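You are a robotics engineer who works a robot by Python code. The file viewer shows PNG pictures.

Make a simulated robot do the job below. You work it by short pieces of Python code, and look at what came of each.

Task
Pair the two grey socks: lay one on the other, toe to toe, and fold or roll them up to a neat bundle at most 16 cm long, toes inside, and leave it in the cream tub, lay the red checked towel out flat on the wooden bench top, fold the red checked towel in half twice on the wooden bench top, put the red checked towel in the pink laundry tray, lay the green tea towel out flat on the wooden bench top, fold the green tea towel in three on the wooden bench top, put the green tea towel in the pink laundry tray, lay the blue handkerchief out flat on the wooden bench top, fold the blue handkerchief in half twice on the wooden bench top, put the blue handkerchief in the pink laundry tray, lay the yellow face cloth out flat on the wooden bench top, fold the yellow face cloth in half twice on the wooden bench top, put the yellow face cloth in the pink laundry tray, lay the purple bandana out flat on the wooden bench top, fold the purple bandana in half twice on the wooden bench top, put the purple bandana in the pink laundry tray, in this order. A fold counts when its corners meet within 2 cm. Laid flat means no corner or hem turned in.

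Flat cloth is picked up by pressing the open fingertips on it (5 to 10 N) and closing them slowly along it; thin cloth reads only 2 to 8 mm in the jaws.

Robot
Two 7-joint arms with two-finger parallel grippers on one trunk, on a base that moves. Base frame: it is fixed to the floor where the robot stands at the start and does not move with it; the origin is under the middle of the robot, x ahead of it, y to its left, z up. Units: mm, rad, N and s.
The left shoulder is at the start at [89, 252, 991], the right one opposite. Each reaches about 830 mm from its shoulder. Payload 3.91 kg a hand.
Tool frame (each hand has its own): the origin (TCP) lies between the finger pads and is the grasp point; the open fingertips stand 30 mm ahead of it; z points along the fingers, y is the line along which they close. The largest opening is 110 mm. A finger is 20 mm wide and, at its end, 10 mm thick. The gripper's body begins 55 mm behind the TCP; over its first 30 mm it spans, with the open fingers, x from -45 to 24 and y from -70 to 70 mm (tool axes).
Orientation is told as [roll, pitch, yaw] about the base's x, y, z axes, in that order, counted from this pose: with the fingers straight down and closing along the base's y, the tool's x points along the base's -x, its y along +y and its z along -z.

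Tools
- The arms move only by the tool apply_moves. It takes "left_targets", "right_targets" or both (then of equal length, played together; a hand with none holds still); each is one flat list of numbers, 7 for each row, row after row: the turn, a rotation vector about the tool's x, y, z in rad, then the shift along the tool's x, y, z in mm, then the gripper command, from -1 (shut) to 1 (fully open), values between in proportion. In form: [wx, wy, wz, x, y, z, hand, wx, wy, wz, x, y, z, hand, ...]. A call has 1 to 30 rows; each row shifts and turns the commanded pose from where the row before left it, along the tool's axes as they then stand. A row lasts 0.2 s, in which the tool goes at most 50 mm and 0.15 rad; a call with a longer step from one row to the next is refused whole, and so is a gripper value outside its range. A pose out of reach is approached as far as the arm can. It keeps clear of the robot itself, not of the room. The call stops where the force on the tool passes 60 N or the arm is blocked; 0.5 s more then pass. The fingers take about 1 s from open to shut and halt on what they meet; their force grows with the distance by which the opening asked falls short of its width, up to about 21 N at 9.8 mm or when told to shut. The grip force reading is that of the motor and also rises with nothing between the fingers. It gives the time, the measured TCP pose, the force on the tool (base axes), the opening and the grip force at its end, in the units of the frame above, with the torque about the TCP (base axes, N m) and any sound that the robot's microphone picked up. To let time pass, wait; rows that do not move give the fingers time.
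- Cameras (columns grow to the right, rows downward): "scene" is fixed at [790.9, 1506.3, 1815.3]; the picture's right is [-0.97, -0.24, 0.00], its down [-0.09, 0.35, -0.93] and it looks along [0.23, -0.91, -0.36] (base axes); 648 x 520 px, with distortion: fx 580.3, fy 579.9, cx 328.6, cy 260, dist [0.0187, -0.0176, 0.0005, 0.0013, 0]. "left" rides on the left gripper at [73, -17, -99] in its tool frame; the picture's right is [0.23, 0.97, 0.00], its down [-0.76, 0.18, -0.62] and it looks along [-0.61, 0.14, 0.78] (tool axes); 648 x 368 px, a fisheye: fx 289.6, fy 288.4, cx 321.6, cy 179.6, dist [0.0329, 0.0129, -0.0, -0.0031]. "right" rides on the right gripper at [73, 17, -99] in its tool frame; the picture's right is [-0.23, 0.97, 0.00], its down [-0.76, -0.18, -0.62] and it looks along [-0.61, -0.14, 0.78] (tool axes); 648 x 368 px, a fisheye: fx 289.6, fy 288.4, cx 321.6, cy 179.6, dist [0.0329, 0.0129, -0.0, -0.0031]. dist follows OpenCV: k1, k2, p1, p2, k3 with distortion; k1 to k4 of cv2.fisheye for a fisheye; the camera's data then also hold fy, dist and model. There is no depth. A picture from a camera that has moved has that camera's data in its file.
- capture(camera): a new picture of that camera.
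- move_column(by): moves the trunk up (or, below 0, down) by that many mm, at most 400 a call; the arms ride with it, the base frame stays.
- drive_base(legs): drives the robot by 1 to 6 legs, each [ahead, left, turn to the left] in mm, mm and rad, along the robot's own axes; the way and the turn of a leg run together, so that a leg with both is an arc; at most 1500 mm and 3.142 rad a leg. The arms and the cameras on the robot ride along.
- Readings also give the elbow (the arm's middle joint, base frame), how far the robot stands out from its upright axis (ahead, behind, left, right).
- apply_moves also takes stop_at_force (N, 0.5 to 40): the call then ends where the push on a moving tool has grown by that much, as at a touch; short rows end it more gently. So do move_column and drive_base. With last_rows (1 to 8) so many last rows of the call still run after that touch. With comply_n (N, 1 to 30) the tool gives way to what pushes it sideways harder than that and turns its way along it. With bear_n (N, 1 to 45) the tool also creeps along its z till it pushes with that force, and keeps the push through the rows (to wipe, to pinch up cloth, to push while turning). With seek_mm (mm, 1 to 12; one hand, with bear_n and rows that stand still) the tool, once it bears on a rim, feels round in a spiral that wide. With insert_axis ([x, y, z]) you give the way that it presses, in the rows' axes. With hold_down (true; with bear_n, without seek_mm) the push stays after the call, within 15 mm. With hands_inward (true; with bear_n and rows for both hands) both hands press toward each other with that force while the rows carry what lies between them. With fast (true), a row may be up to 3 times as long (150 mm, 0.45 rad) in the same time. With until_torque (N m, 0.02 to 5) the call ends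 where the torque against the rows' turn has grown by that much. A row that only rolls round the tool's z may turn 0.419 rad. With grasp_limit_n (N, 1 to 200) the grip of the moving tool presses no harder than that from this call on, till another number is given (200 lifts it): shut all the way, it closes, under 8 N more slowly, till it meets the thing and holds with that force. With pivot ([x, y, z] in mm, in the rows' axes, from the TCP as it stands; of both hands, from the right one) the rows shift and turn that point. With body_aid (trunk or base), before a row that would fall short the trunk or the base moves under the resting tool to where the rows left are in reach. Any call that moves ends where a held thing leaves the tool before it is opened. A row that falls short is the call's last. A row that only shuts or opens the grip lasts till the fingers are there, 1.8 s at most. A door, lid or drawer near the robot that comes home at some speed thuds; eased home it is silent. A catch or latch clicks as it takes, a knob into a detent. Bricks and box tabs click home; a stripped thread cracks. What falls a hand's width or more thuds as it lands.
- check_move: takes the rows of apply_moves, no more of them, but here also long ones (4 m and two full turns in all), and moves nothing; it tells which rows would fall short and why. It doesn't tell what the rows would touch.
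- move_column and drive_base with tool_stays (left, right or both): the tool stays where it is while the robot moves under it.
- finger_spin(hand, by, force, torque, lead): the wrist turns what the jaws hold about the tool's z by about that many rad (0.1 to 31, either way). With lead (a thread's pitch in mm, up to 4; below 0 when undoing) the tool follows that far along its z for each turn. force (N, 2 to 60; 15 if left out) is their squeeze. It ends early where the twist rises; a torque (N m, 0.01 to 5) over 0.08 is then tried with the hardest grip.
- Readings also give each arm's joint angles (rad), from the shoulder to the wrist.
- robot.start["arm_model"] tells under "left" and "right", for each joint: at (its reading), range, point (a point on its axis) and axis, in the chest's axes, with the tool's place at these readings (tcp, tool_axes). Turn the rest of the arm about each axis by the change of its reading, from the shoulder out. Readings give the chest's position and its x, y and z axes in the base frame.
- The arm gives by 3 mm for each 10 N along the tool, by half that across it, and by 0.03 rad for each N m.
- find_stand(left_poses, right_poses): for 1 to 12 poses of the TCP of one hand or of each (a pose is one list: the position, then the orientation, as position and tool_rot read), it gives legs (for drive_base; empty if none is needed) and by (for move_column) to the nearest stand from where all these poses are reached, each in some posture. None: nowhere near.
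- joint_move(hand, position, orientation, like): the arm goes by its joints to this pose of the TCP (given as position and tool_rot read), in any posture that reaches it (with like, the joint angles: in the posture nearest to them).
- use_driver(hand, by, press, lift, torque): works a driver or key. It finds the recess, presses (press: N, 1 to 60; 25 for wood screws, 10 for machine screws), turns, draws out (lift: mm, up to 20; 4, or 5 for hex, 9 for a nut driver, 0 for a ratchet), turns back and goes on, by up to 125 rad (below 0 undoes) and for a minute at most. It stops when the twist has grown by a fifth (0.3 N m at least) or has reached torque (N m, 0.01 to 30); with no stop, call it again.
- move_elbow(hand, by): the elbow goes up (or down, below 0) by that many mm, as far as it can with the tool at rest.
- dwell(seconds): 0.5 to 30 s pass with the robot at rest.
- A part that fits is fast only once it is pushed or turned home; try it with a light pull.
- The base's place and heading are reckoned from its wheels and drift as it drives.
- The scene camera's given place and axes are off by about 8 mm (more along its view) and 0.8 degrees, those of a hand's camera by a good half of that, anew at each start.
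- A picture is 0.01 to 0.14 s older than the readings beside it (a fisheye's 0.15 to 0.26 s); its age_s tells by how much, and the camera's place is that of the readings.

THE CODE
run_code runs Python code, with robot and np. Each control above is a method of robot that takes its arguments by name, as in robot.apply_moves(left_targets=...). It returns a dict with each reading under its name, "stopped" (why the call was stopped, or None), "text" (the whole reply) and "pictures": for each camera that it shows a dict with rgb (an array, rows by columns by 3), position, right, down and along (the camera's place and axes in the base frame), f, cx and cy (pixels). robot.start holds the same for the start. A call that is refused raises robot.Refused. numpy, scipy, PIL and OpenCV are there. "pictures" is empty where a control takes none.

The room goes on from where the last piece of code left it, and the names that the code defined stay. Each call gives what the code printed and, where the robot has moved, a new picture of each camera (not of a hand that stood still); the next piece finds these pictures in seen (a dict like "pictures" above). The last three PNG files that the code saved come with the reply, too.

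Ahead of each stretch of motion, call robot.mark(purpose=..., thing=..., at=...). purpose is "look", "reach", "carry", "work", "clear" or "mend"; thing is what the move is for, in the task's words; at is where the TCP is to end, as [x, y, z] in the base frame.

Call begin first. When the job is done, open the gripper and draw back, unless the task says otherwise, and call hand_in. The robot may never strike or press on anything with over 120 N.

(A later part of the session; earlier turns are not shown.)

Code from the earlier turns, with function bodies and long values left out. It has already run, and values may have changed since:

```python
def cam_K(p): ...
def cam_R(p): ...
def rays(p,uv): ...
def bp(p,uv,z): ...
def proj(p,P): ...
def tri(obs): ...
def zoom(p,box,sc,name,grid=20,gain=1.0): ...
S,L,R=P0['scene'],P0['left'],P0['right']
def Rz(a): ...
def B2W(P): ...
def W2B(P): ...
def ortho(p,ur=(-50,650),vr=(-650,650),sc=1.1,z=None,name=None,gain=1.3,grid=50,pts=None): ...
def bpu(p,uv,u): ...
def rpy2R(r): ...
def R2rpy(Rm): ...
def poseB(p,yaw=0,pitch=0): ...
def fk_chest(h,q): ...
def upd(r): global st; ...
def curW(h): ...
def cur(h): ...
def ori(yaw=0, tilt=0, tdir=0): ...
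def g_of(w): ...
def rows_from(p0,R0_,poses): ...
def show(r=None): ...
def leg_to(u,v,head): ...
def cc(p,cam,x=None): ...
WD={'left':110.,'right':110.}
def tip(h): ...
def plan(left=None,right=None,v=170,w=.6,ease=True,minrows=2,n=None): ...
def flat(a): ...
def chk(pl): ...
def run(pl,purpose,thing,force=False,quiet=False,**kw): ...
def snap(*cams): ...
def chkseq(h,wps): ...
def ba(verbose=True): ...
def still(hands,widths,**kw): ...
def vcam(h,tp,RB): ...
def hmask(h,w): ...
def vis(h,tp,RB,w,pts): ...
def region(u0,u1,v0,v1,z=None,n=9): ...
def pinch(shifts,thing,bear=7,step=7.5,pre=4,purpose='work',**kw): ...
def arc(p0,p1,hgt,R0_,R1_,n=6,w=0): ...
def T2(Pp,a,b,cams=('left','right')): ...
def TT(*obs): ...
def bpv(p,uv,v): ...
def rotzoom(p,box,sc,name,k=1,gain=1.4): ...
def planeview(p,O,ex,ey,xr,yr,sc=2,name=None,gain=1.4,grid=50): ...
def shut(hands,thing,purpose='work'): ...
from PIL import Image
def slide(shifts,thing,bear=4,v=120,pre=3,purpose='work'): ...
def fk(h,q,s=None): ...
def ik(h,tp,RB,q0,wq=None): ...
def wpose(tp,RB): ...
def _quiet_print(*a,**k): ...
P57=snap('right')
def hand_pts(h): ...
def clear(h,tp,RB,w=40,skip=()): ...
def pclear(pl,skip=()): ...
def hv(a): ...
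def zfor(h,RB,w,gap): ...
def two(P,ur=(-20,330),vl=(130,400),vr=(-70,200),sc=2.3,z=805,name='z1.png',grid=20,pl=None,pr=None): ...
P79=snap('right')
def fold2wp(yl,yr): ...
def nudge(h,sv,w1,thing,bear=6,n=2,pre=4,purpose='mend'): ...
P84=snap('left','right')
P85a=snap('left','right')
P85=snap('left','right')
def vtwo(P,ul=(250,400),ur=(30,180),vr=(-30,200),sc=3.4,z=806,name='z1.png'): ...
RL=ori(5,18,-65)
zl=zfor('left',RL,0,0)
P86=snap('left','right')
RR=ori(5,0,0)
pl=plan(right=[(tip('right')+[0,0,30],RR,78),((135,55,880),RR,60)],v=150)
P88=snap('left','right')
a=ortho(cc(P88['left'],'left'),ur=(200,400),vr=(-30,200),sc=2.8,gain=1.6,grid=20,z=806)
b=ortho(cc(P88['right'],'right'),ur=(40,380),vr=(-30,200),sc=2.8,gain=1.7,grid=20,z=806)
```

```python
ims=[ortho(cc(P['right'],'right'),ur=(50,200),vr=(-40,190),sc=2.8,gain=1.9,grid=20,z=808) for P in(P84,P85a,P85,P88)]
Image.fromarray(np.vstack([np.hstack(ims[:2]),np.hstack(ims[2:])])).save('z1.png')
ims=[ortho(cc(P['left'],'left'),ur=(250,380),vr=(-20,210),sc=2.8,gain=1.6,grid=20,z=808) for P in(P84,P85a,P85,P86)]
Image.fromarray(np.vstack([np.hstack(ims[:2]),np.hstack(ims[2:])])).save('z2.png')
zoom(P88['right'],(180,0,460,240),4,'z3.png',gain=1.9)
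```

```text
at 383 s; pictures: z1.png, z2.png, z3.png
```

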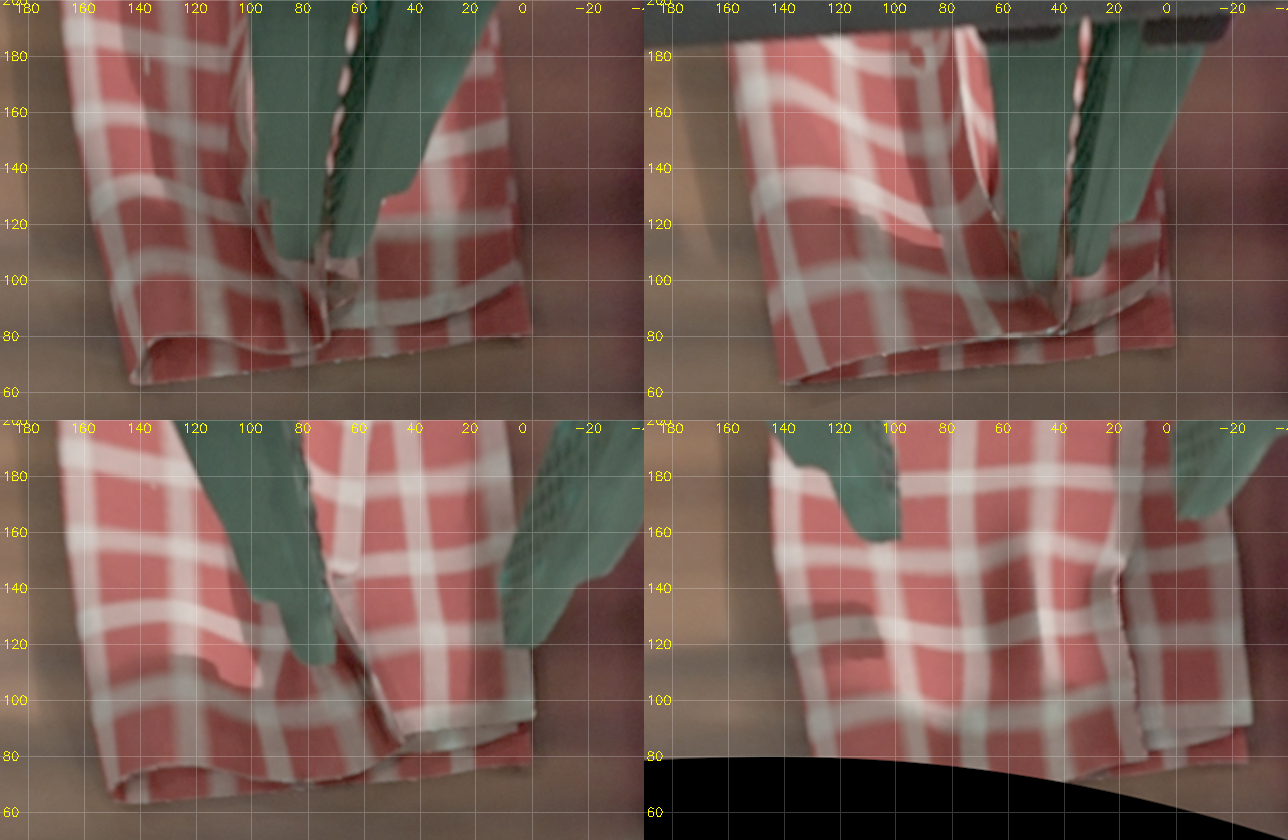

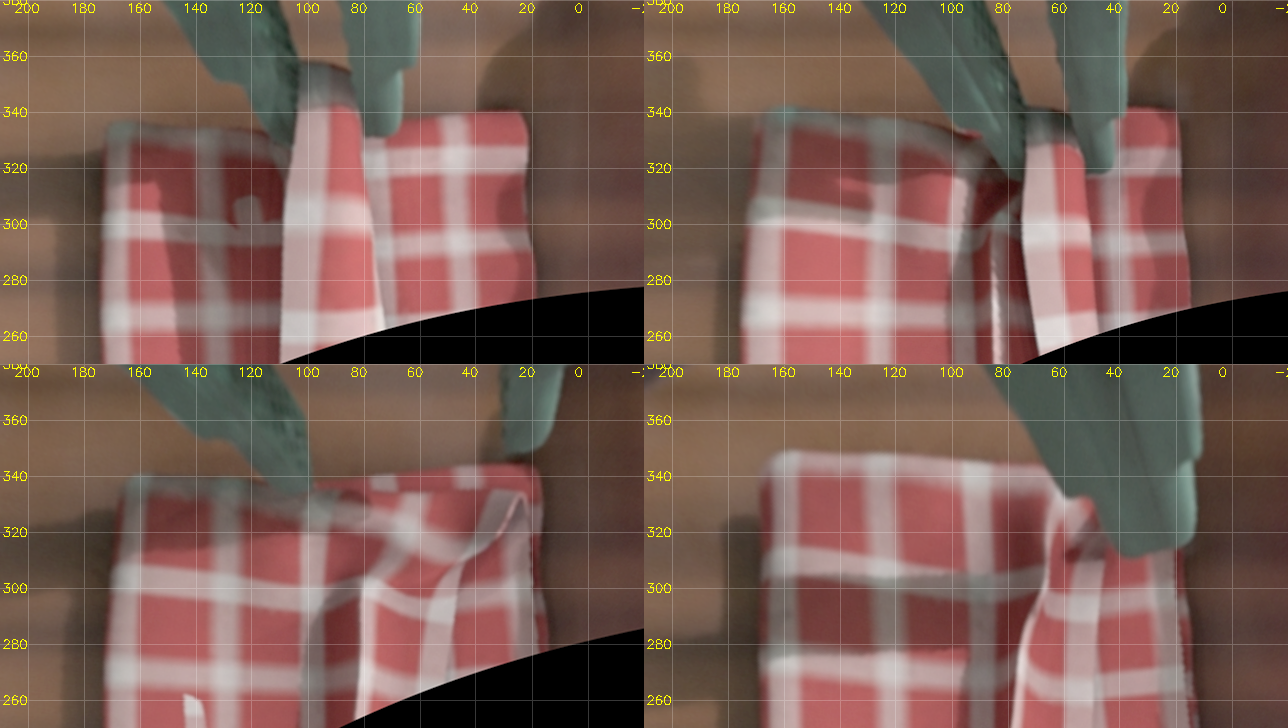

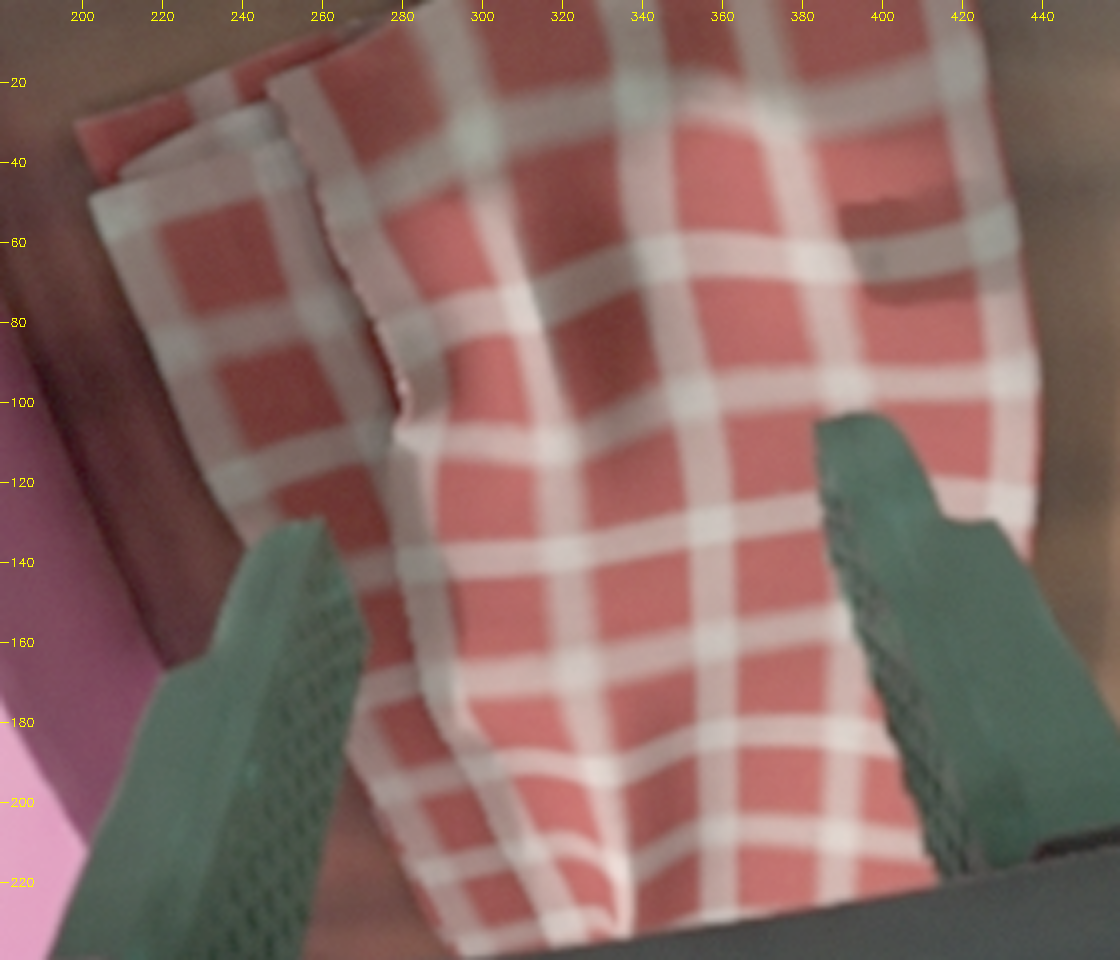

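```python
RL=ori(94,16,-86);RR=ori(5,5,-85+180)
zl=zfor('left',RL,66,0)
pl=plan(left=[((290,130,900),ori(55,14,-80),60),((255,52,850),RL,66),((255,50,zl+12),RL,66)],right=[((115,35,868),RR,46),((95,24,852),RR,42),((92,22,846),RR,42)],v=190,w=.7)
pclear(pl);run(pl,'mend','red checked towel',quiet=True)
robot.mark(purpose='mend',thing='red checked towel',at=flat(curW('left')[0]))
still(['left'],[66]*5,bear_n=5)
P89=snap('left','right')
ortho(cc(P89['right'],'right'),ur=(50,200),vr=(-50,160),sc=4.5,gain=1.9,grid=10,z=808,name='z1.png');
zoom(P89['right'],(220,20,400,200),5.5,'z2.png',gain=1.9)
```

```text
left {'ftip': 12.0} reach 528 555
right {'tray': 30, 'ftip': 42.3} reach 310 371
t 386.9 stopped: None
left: tcp[252.9  59.5 842.7] tip[253.7  51.2 813.9] z[ 0.02 -0.28 -0.96] y[-1.   -0.07 -0.01] w=66.5 gf=0.1 F=[1.1, 1.1, 3.7] q=[ 2.14  0.08 -1.39  1.42 -1.61  1.46 -0.18] el=[147. 400. 977.]
right: tcp[ 93.8  19.6 874.4] tip[ 93.4  22.  844.5] z[-0.01  0.08 -1.  ] y[-0.09  0.99  0.08] w=42.6 gf=0.0 F=[-0.1, 0.3, 1.1] q=[ 2.27  0.72 -1.38  2.32 -1.36  1.63 -1.61] el=[  79. -298. 1019.]
at 387 s; pictures: scene, right, left, z1.png, z2.png
```

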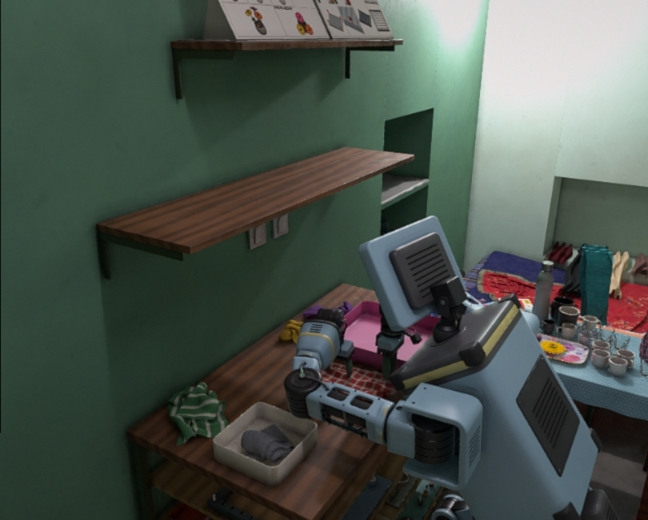

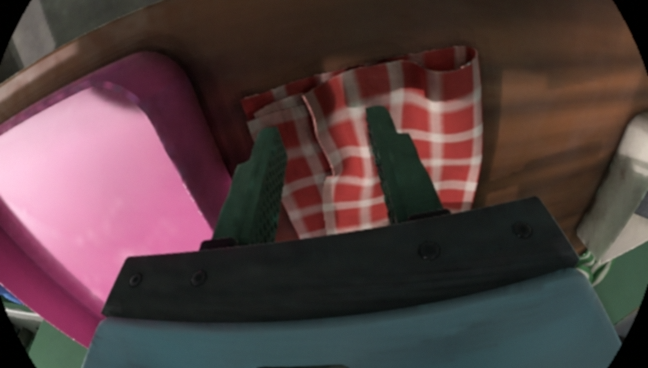

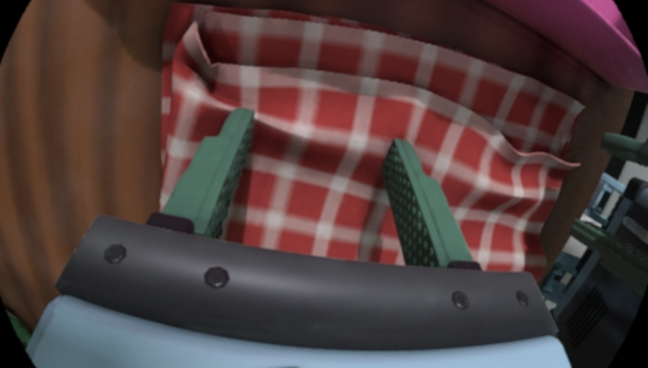

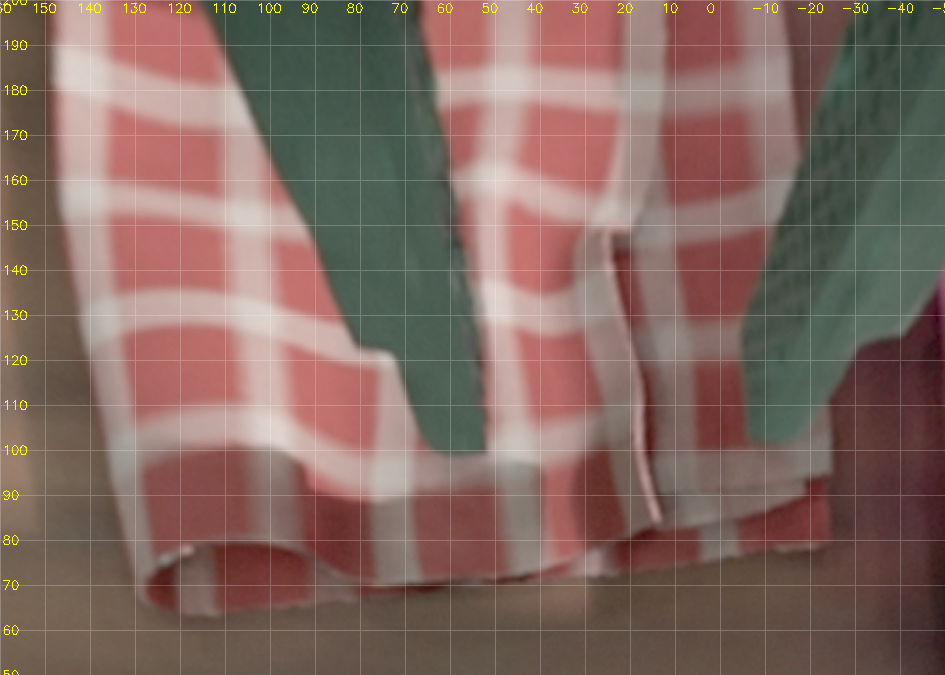

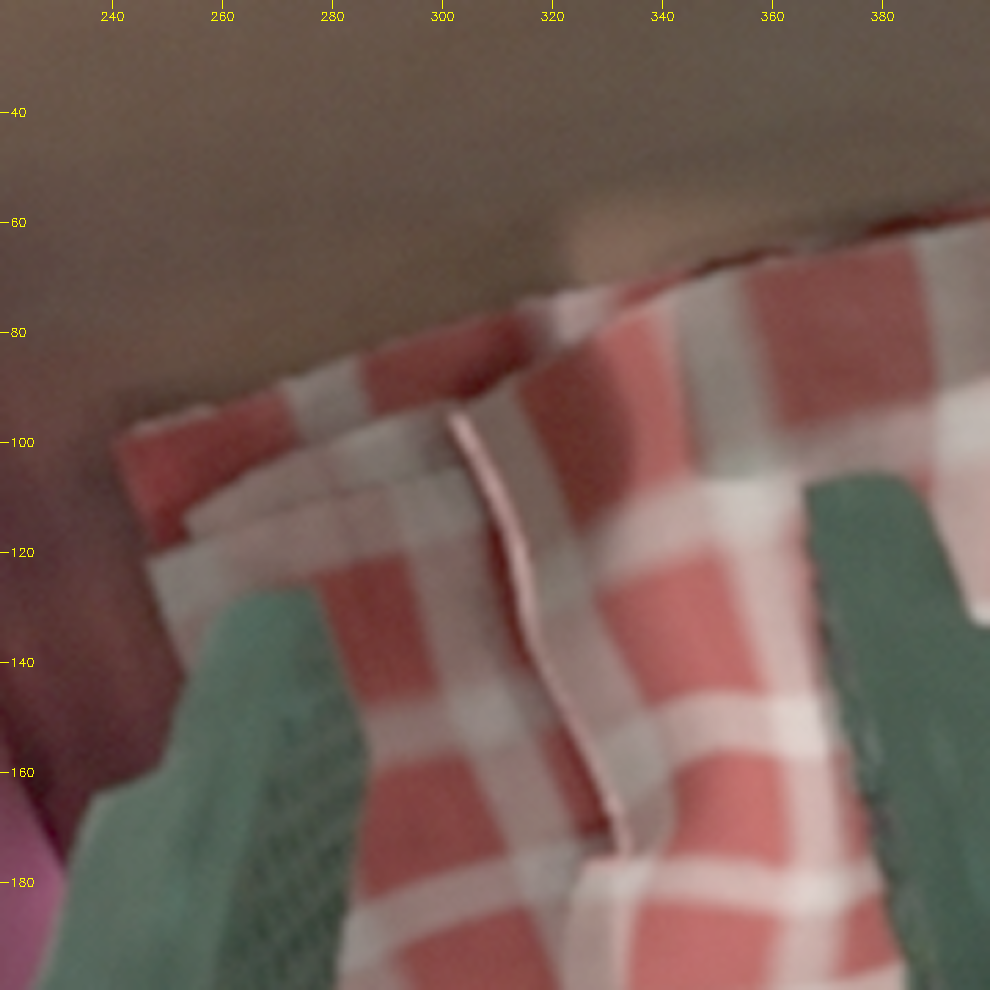

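```python
zoom(P89['left'],(480,70,620,210),7,'z1.png',gain=1.7,grid=10)
print('BL',TT((P89['right'],'right',(302,95)),(P89['left'],'left',(581,165))),TT((P89['right'],'right',(302,95)),(P88['right'],'right',(246,20))))
print('TL',TT((P89['right'],'right',(246.5,122.5)),(P89['left'],'left',(585,107))),TT((P89['right'],'right',(246.5,122.5)),(P88['right'],'right',(202,49))))
print('BR',TT((P89['right'],'right',(240.5,99)),(P88['right'],'right',(198,30))))
print('TR',TT((P89['right'],'right',(253,113)),(P88['right'],'right',(208,44))))
```

```text
BL (array([ 79.,  13., 821.]), [1.1, 1.1]) (array([ 78.,  15., 825.]), [0.2, 0.2])
TL (array([ 93., -24., 815.]), [1.0, 1.0]) (array([ 90., -21., 821.]), [0.1, 0.1])
BR (array([ 77., -22., 815.]), [0.2, 0.2])
TR (array([ 88., -18., 814.]), [0.7, 0.7])
at 387 s; pictures: z1.png
```

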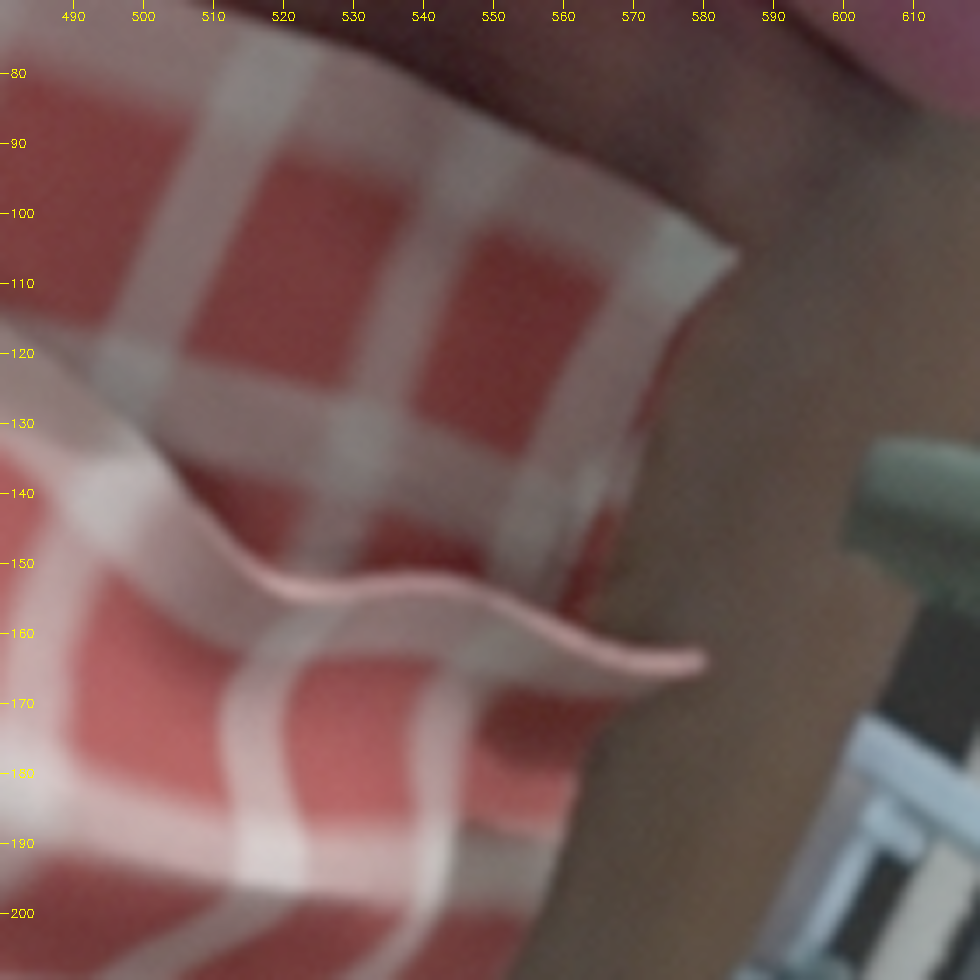

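```python
RR=ori(5,2,95)
pl=plan(right=[((87,24,828),RR,38),((87,24,809.5),RR,38)],v=80);run(pl,'mend','red checked towel')
pl=plan(right=[((86,31,809.5),RR,18),((86,38,809.5),RR,4),((86,38,809.5),RR,0)],n=5,ease=False);run(pl,'mend','red checked towel',quiet=True)
still(['right'],[0]);P90=snap('left','right')
zoom(P90['right'],(230,40,410,220),5.5,'z2.png',gain=1.9)
```

```text
rows 4
t 388.0 stopped: None
left: tcp[252.8  59.6 842.6] tip[253.5  51.2 813.8] z[ 0.02 -0.28 -0.96] y[-1.   -0.07 -0.01] w=66.5 gf=0.0 F=[-0.9, 1.2, 4.4] q=[ 2.14  0.08 -1.39  1.42 -1.61  1.45 -0.18] el=[145. 400. 980.]
right: tcp[ 86.3  21.6 840.6] tip[ 86.1  22.9 810.6] z[-0.01  0.04 -1.  ] y[-0.09  1.    0.04] w=37.6 gf=0.1 F=[-1.4, -0.6, -0.1] q=[ 2.22  0.7  -1.46  2.35 -1.47  1.61 -1.57] el=[  86. -295. 1002.]
t 390.0 stopped: None
left: tcp[252.8  59.6 842.6] tip[253.5  51.2 813.8] z[ 0.02 -0.28 -0.96] y[-1.   -0.07 -0.01] w=66.5 gf=0.2 F=[0.3, 0.8, 4.1] q=[ 2.14  0.08 -1.39  1.42 -1.61  1.45 -0.18] el=[147. 398. 979.]
right: tcp[ 87.6  37.4 839.8] tip[ 87.6  38.4 809.8] z[-0.    0.03 -1.  ] y[-0.09  1.    0.03] w=2.0 gf=17.8 F=[-0.1, -0.4, 0.7] q=[ 2.22  0.64 -1.47  2.33 -1.48  1.61 -1.53] el=[  96. -276. 1005.]
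at 390 s; pictures: scene, right, z2.png
```

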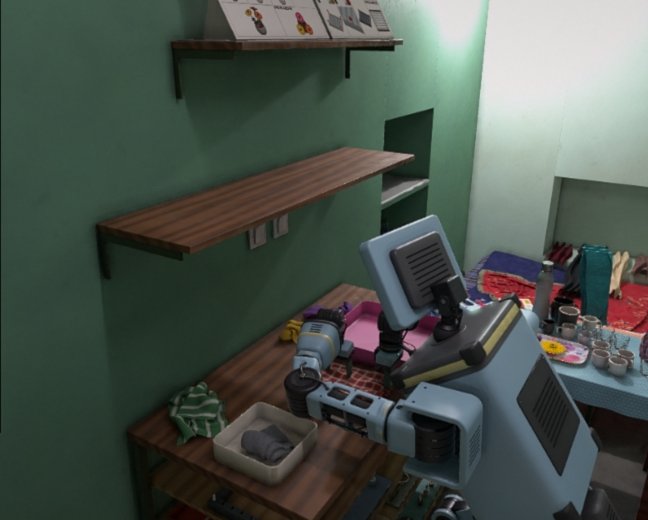

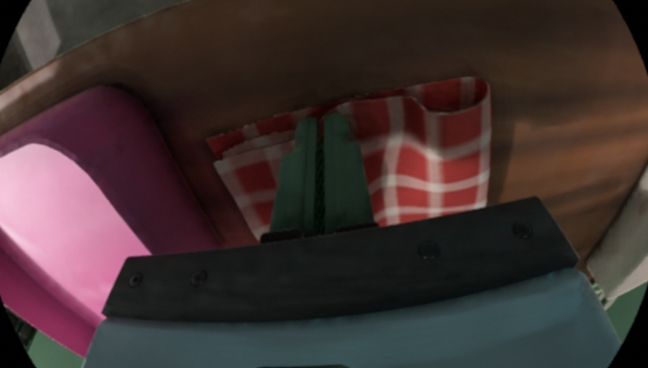

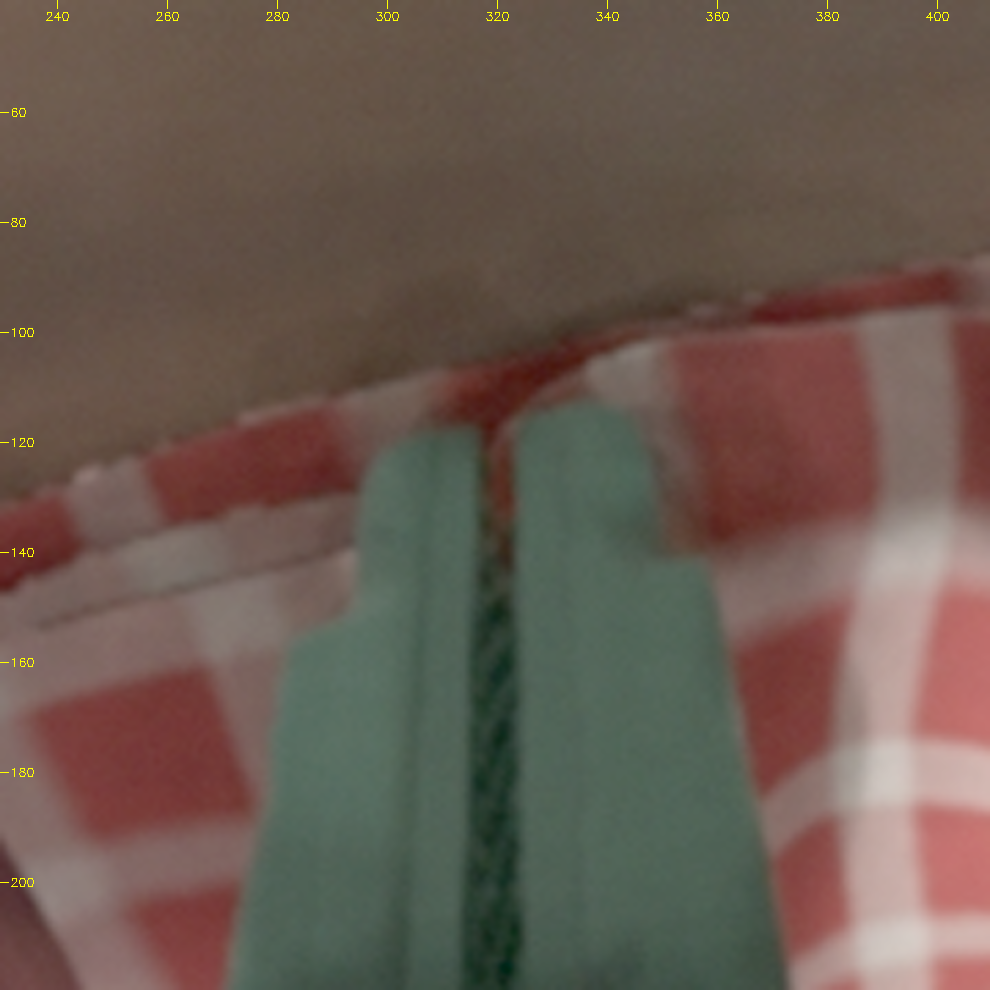

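```python
pl=plan(right=[((90,52,845),RR),((92,38,848),RR),((93,12,828),RR),((93,-4,812),RR)],v=70)
pclear(pl);run(pl,'mend','red checked towel')
P91=snap('left','right')
ortho(cc(P91['right'],'right'),ur=(50,200),vr=(-50,160),sc=4.5,gain=1.9,grid=10,z=808,name='z1.png');
```

```text
right {'tray': 19, 'ftip': 10.7} reach 299 324
rows 10
t 392.3 stopped: None
left: tcp[252.9  59.6 842.7] tip[253.6  51.3 813.9] z[ 0.02 -0.28 -0.96] y[-1.   -0.07 -0.01] w=66.5 gf=0.0 F=[-0.6, 1.5, 4.2] q=[ 2.14  0.08 -1.39  1.42 -1.61  1.46 -0.18] el=[142. 398. 977.]
right: tcp[ 92.1  -5.2 841.1] tip[ 92.   -4.1 811.1] z[-0.    0.03 -1.  ] y[-0.09  1.    0.03] w=2.0 gf=17.6 F=[0.4, 0.3, 0.1] q=[ 2.22  0.79 -1.45  2.37 -1.46  1.62 -1.64] el=[  69. -315.  998.]
at 392 s; pictures: scene, right, z1.png
```

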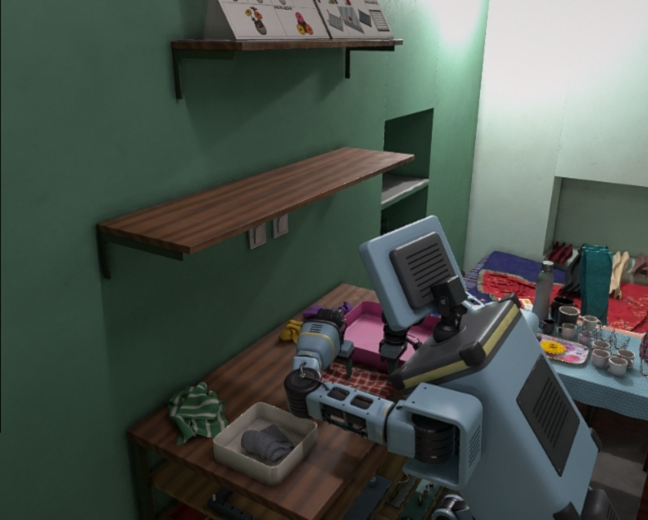

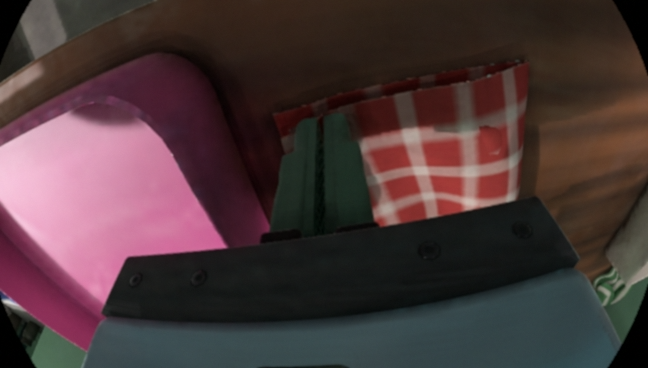

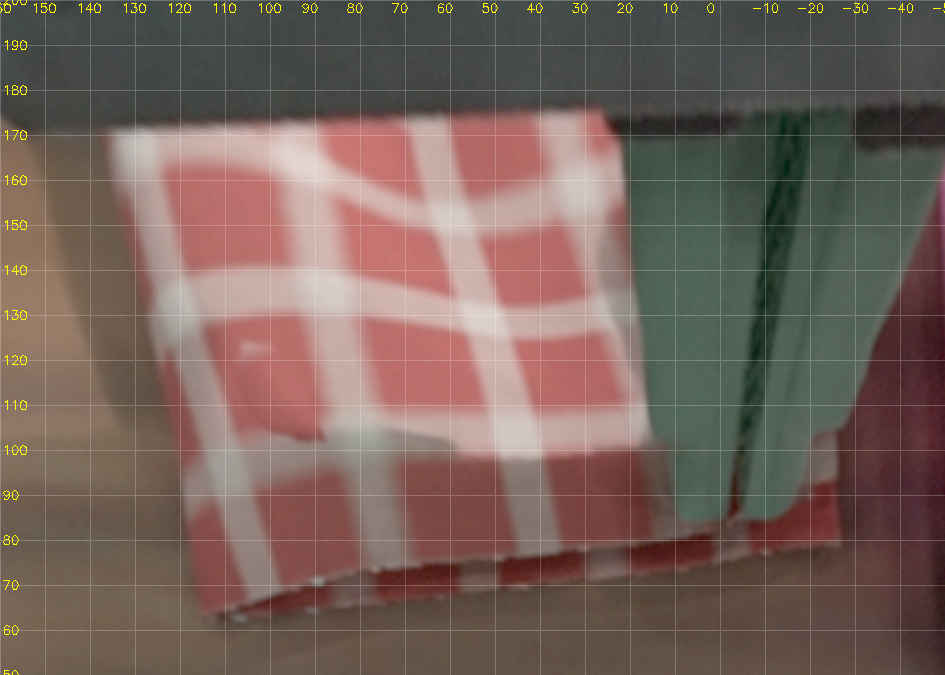

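```python
RL=ori(97,33,-83);zl=zfor('left',RL,56,0)
pl=plan(left=[((250,60,850),ori(95,20,-85),62),((190,105,862),ori(96,30,-84),58),((120,107,848),RL,56),((118,106,zl+16),RL,56)],v=150)
pclear(pl);run(pl,'work','red checked towel',quiet=True)
def press(h,dz,F,thing,purpose='work',n=None):
    n=n or max(2,int(np.ceil(dz/4)));d=cur(h)[1].T@np.array([0,0,-dz/n]);g=g_of(WD[h])
    robot.mark(purpose=purpose,thing=thing,at=flat(B2W(cur(h)[0]+[0,0,-dz])))
    upd(robot.apply_moves(**{h+'_targets':flat([[0,0,0,*d,g]]*n)},stop_at_force=F));show()
press('left',15,6,'red checked towel')
P92=snap('left','right')
ortho(cc(P92['right'],'right'),ur=(50,200),vr=(-50,160),sc=4.5,gain=1.9,grid=10,z=808,name='z1.png');
```

```text
left {'ftip': 16.0} reach 341 523
t 395.9 stopped: None
left: tcp[114.8 122.  833. ] tip[116.7 105.8 807.8] z[ 0.06 -0.54 -0.84] y[-0.99 -0.12  0.  ] w=56.2 gf=0.1 F=[-0.2, -0.2, 2.3] q=[ 1.96  0.47 -1.33  2.21 -1.81  1.24  0.26] el=[111. 524. 928.]
right: tcp[ 94.1  -4.5 840.9] tip[ 94.   -3.4 810.9] z[-0.    0.03 -1.  ] y[-0.09  1.    0.03] w=2.0 gf=17.3 F=[0.0, 0.3, -0.1] q=[ 2.22  0.79 -1.44  2.37 -1.46  1.63 -1.64] el=[  69. -318. 1001.]
at 396 s; pictures: scene, left, z1.png
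```

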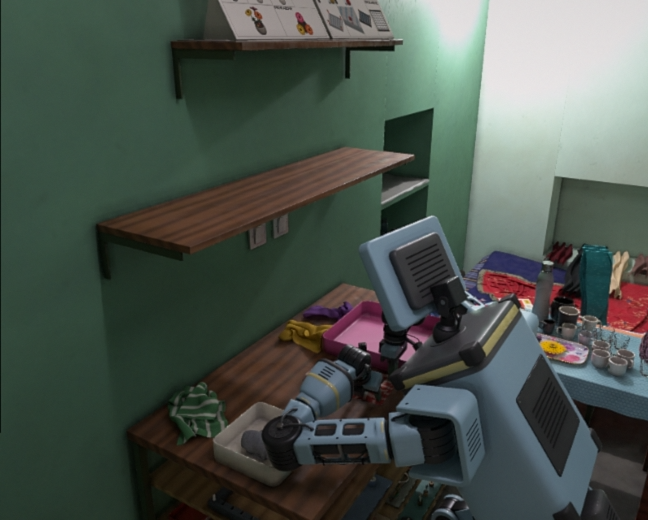

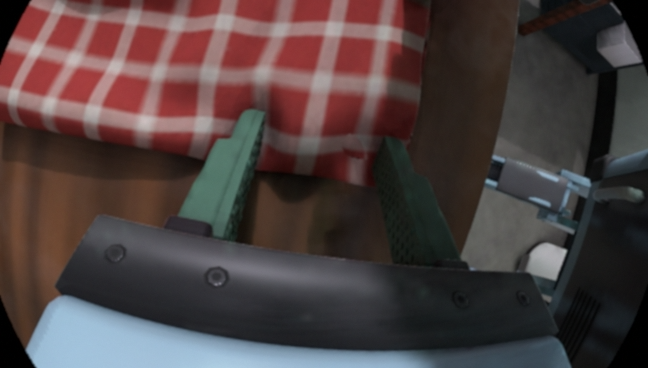

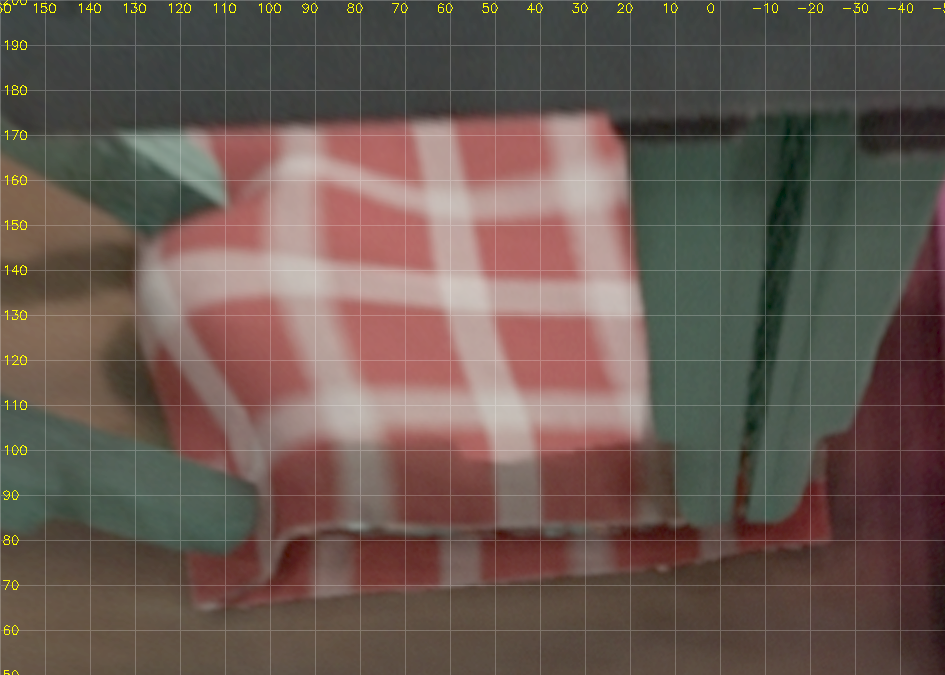

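```python
tr=tip('right')
pl=plan(right=[(tr+[0,-4,1],None,26),(tr+[0,-2,30],None,26),(tr+[0,20,42],None,20)],v=110);run(pl,'clear','red checked towel',quiet=True)
P93=snap('left','right')
ortho(cc(P93['right'],'right'),ur=(50,200),vr=(-50,160),sc=4.5,gain=1.9,grid=10,z=808,name='z1.png');
zoom(P93['right'],(210,40,370,200),6,'z2.png',gain=1.9)
```

```text
at 398 s; pictures: scene, right, z1.png, z2.png
```

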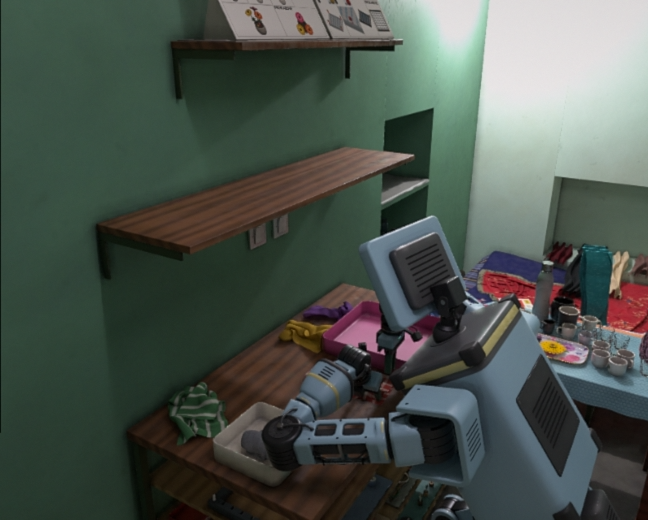

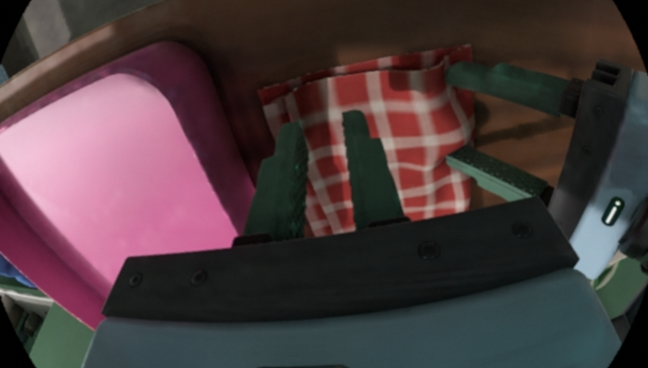

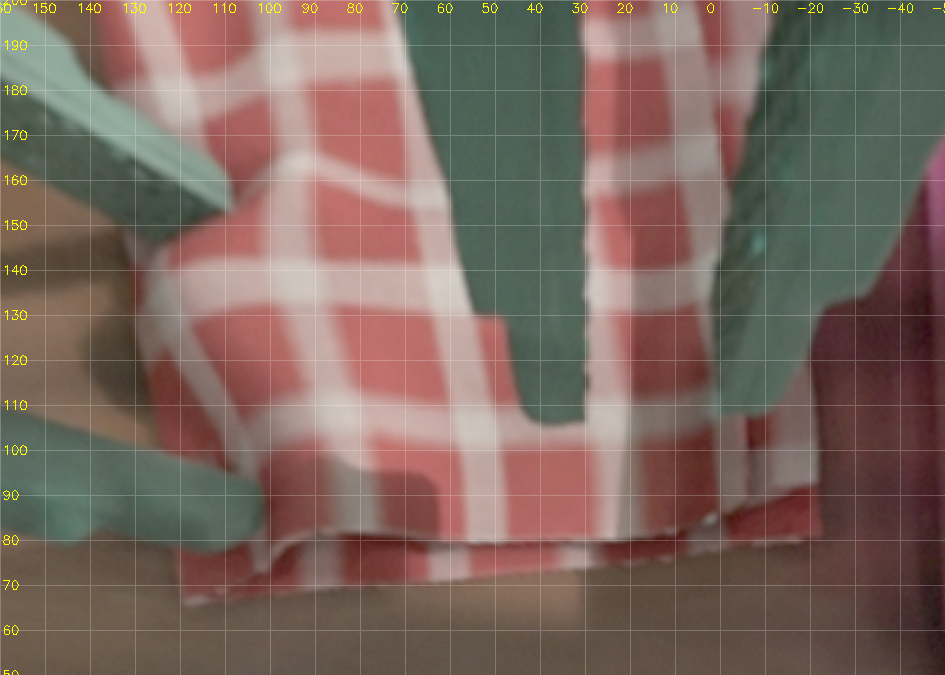

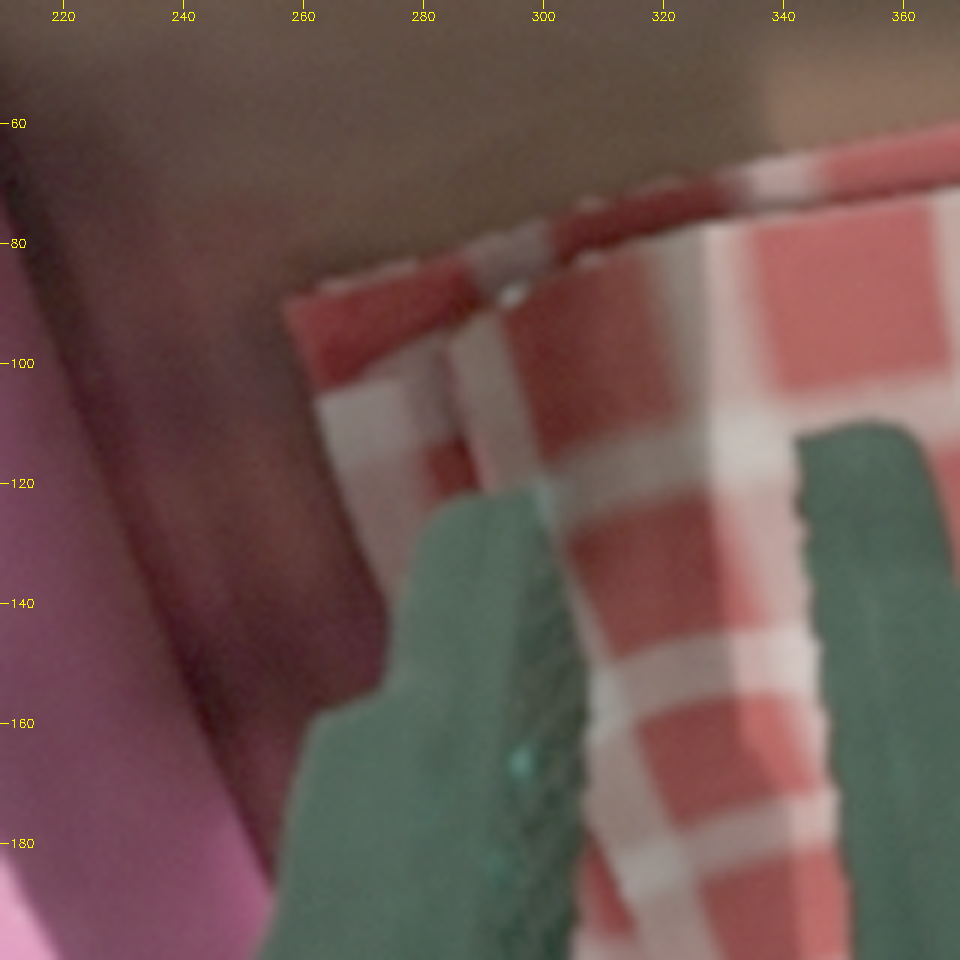

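```python
RR=ori(5,8,95)
pl=plan(right=[((94,34,835),RR,0),((94,33,813),RR,0)],v=90);run(pl,'work','red checked towel',quiet=True)
slide({'right':46*hv(-88)},'red checked towel',bear=2.5,v=45,pre=5)
pl=plan(right=[(tip('right')+[0,0,25],RR,0),((100,20,865),ori(5,0,0),30)],left=[(tip('left')+[0,8,25],None,56),((160,150,880),ori(97,25,-83),50)],v=110);run(pl,'clear','red checked towel',quiet=True)
P94=snap('left','right')
ortho(cc(P94['right'],'right'),ur=(50,260),vr=(-50,160),sc=4.5,gain=1.9,grid=10,z=808,name='z1.png');
zoom(P94['right'],(210,40,370,200),6,'z2.png',gain=1.9)
```

```text
t 401.8 stopped: None
left: tcp[114.9 122.  833.1] tip[116.8 105.7 807.9] z[ 0.06 -0.54 -0.84] y[-0.99 -0.12  0.  ] w=56.0 gf=0.0 F=[0.2, -1.0, 4.6] q=[ 1.96  0.47 -1.33  2.21 -1.82  1.24  0.26] el=[115. 526. 925.]
right: tcp[ 93.8 -16.7 835.8] tip[ 93.5 -12.5 806.1] z[-0.01  0.14 -0.99] y[-0.09  0.99  0.14] w=0.0 gf=16.5 F=[1.1, 3.0, 3.9] q=[ 2.14  0.9  -1.4   2.39 -1.48  1.54 -1.74] el=[  43. -343.  986.]
at 404 s; pictures: scene, right, left, z1.png, z2.png
```

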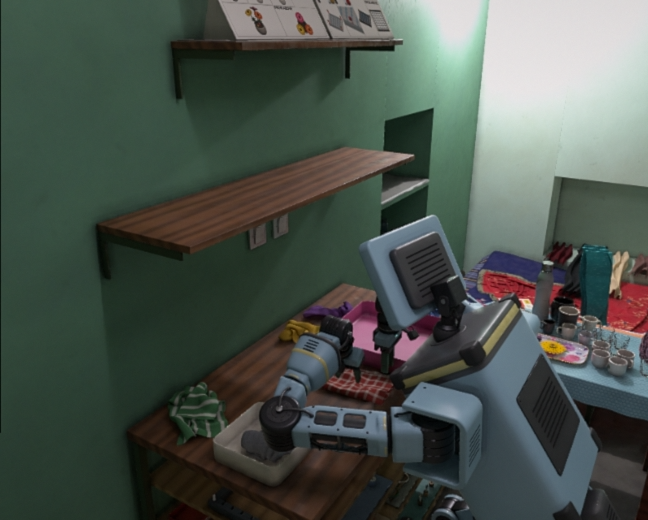

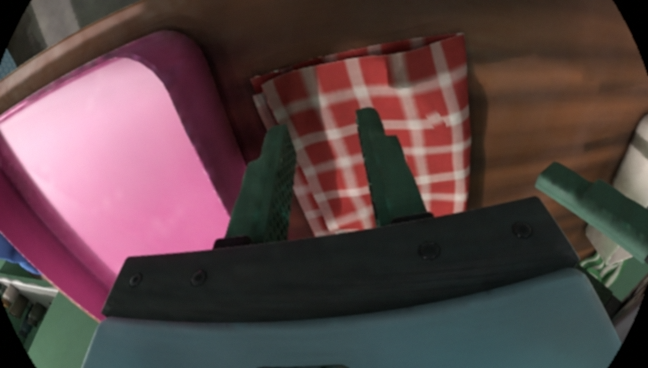

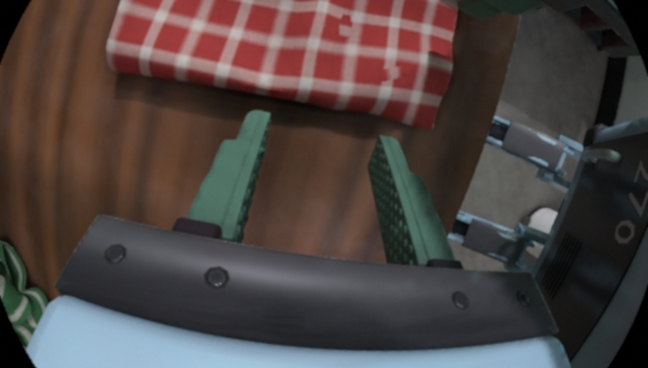

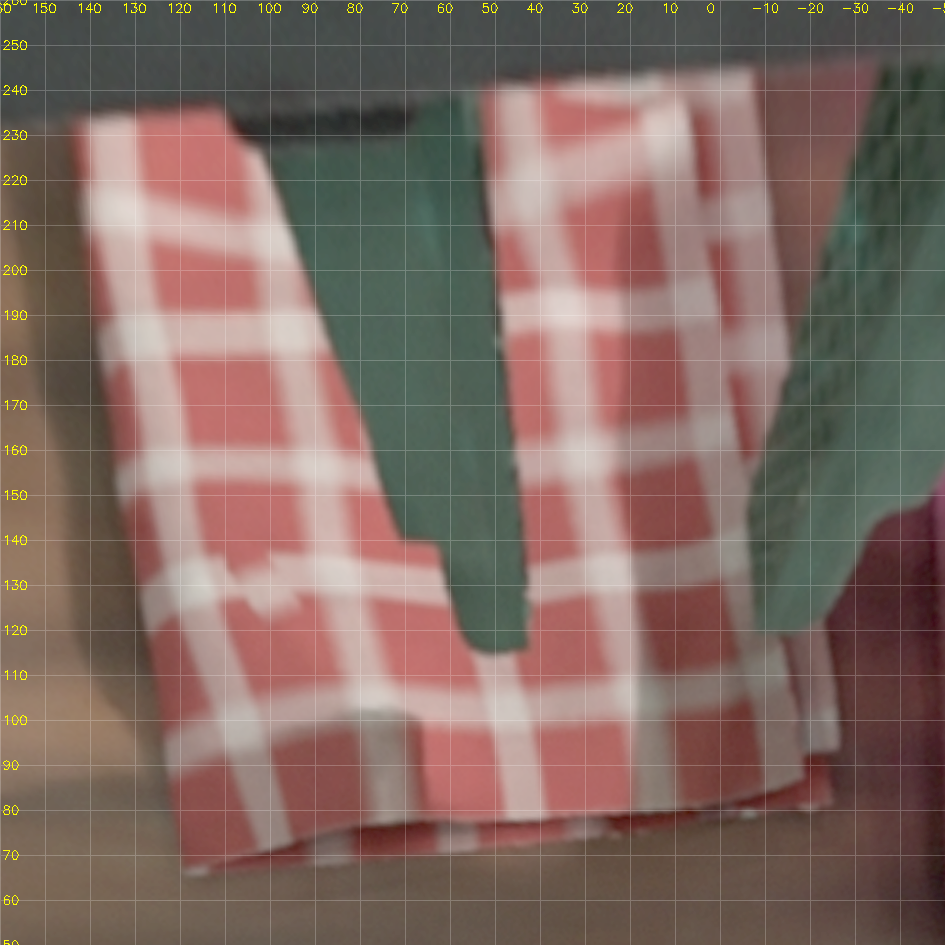

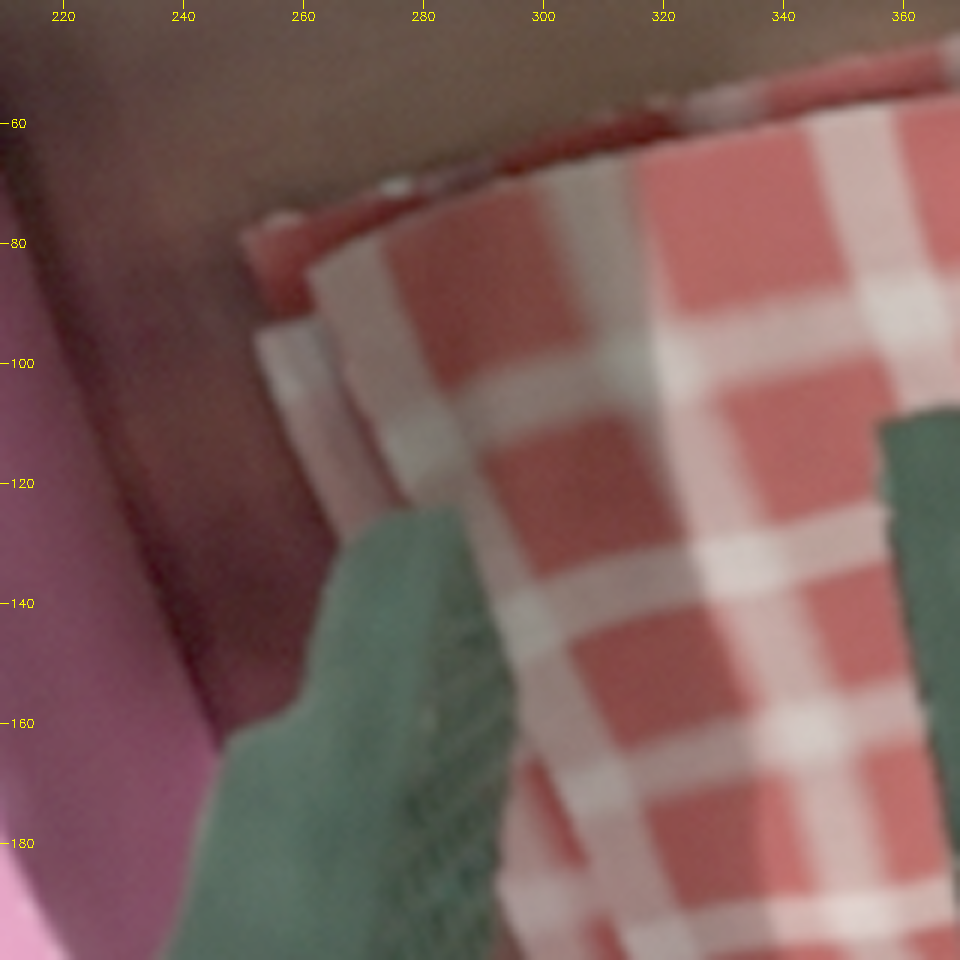

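```python
show()
P95=snap('left','right','scene')
ims=[ortho(cc(P[c],c),ur=(0,420),vr=(-420,-10),sc=1.5,gain=1.2,grid=20,z=804) for P,c in((P95,'right'),(P57,'right'))]
Image.fromarray(np.hstack(ims)).save('z1.png')
ims=[ortho(cc(P[c],c),ur=(0,420),vr=(-420,-10),sc=1.5,gain=1.2,grid=20,z=804) for P,c in((P79,'right'),(S and {'s':S},'s'))][:1] if False else [ortho(cc(P79['right'],'right'),ur=(0,420),vr=(-420,-10),sc=1.5,gain=1.2,grid=20,z=804),ortho(cc(S,'scene'),ur=(0,420),vr=(-420,-10),sc=1.5,gain=1.2,grid=20,z=804)]
Image.fromarray(np.hstack(ims)).save('z2.png')
ortho(cc(P95['left'],'left'),ur=(40,380),vr=(20,200),sc=2.8,gain=1.5,grid=20,z=810,name='z3.png');
```

```text
t 404.2 stopped: None
left: tcp[159.1 162.5 905.6] tip[160.6 149.9 878.4] z[ 0.05 -0.42 -0.91] y[-0.99 -0.12  0.  ] w=51.0 gf=0.1 F=[-0.5, -0.6, 0.2] q=[ 2.13  0.49 -1.22  2.05 -1.52  1.45  0.1 ] el=[117. 533. 983.]
right: tcp[101.4  20.2 891.3] tip[101.3  20.2 861.3] z[-0. -0. -1.] y[-0.08  1.    0.  ] w=32.7 gf=0.0 F=[-0.7, -0.8, -0.3] q=[ 2.3   0.66 -1.36  2.26 -1.33  1.73 -1.59] el=[  89. -283. 1026.]
at 404 s; pictures: z1.png, z2.png, z3.png
```

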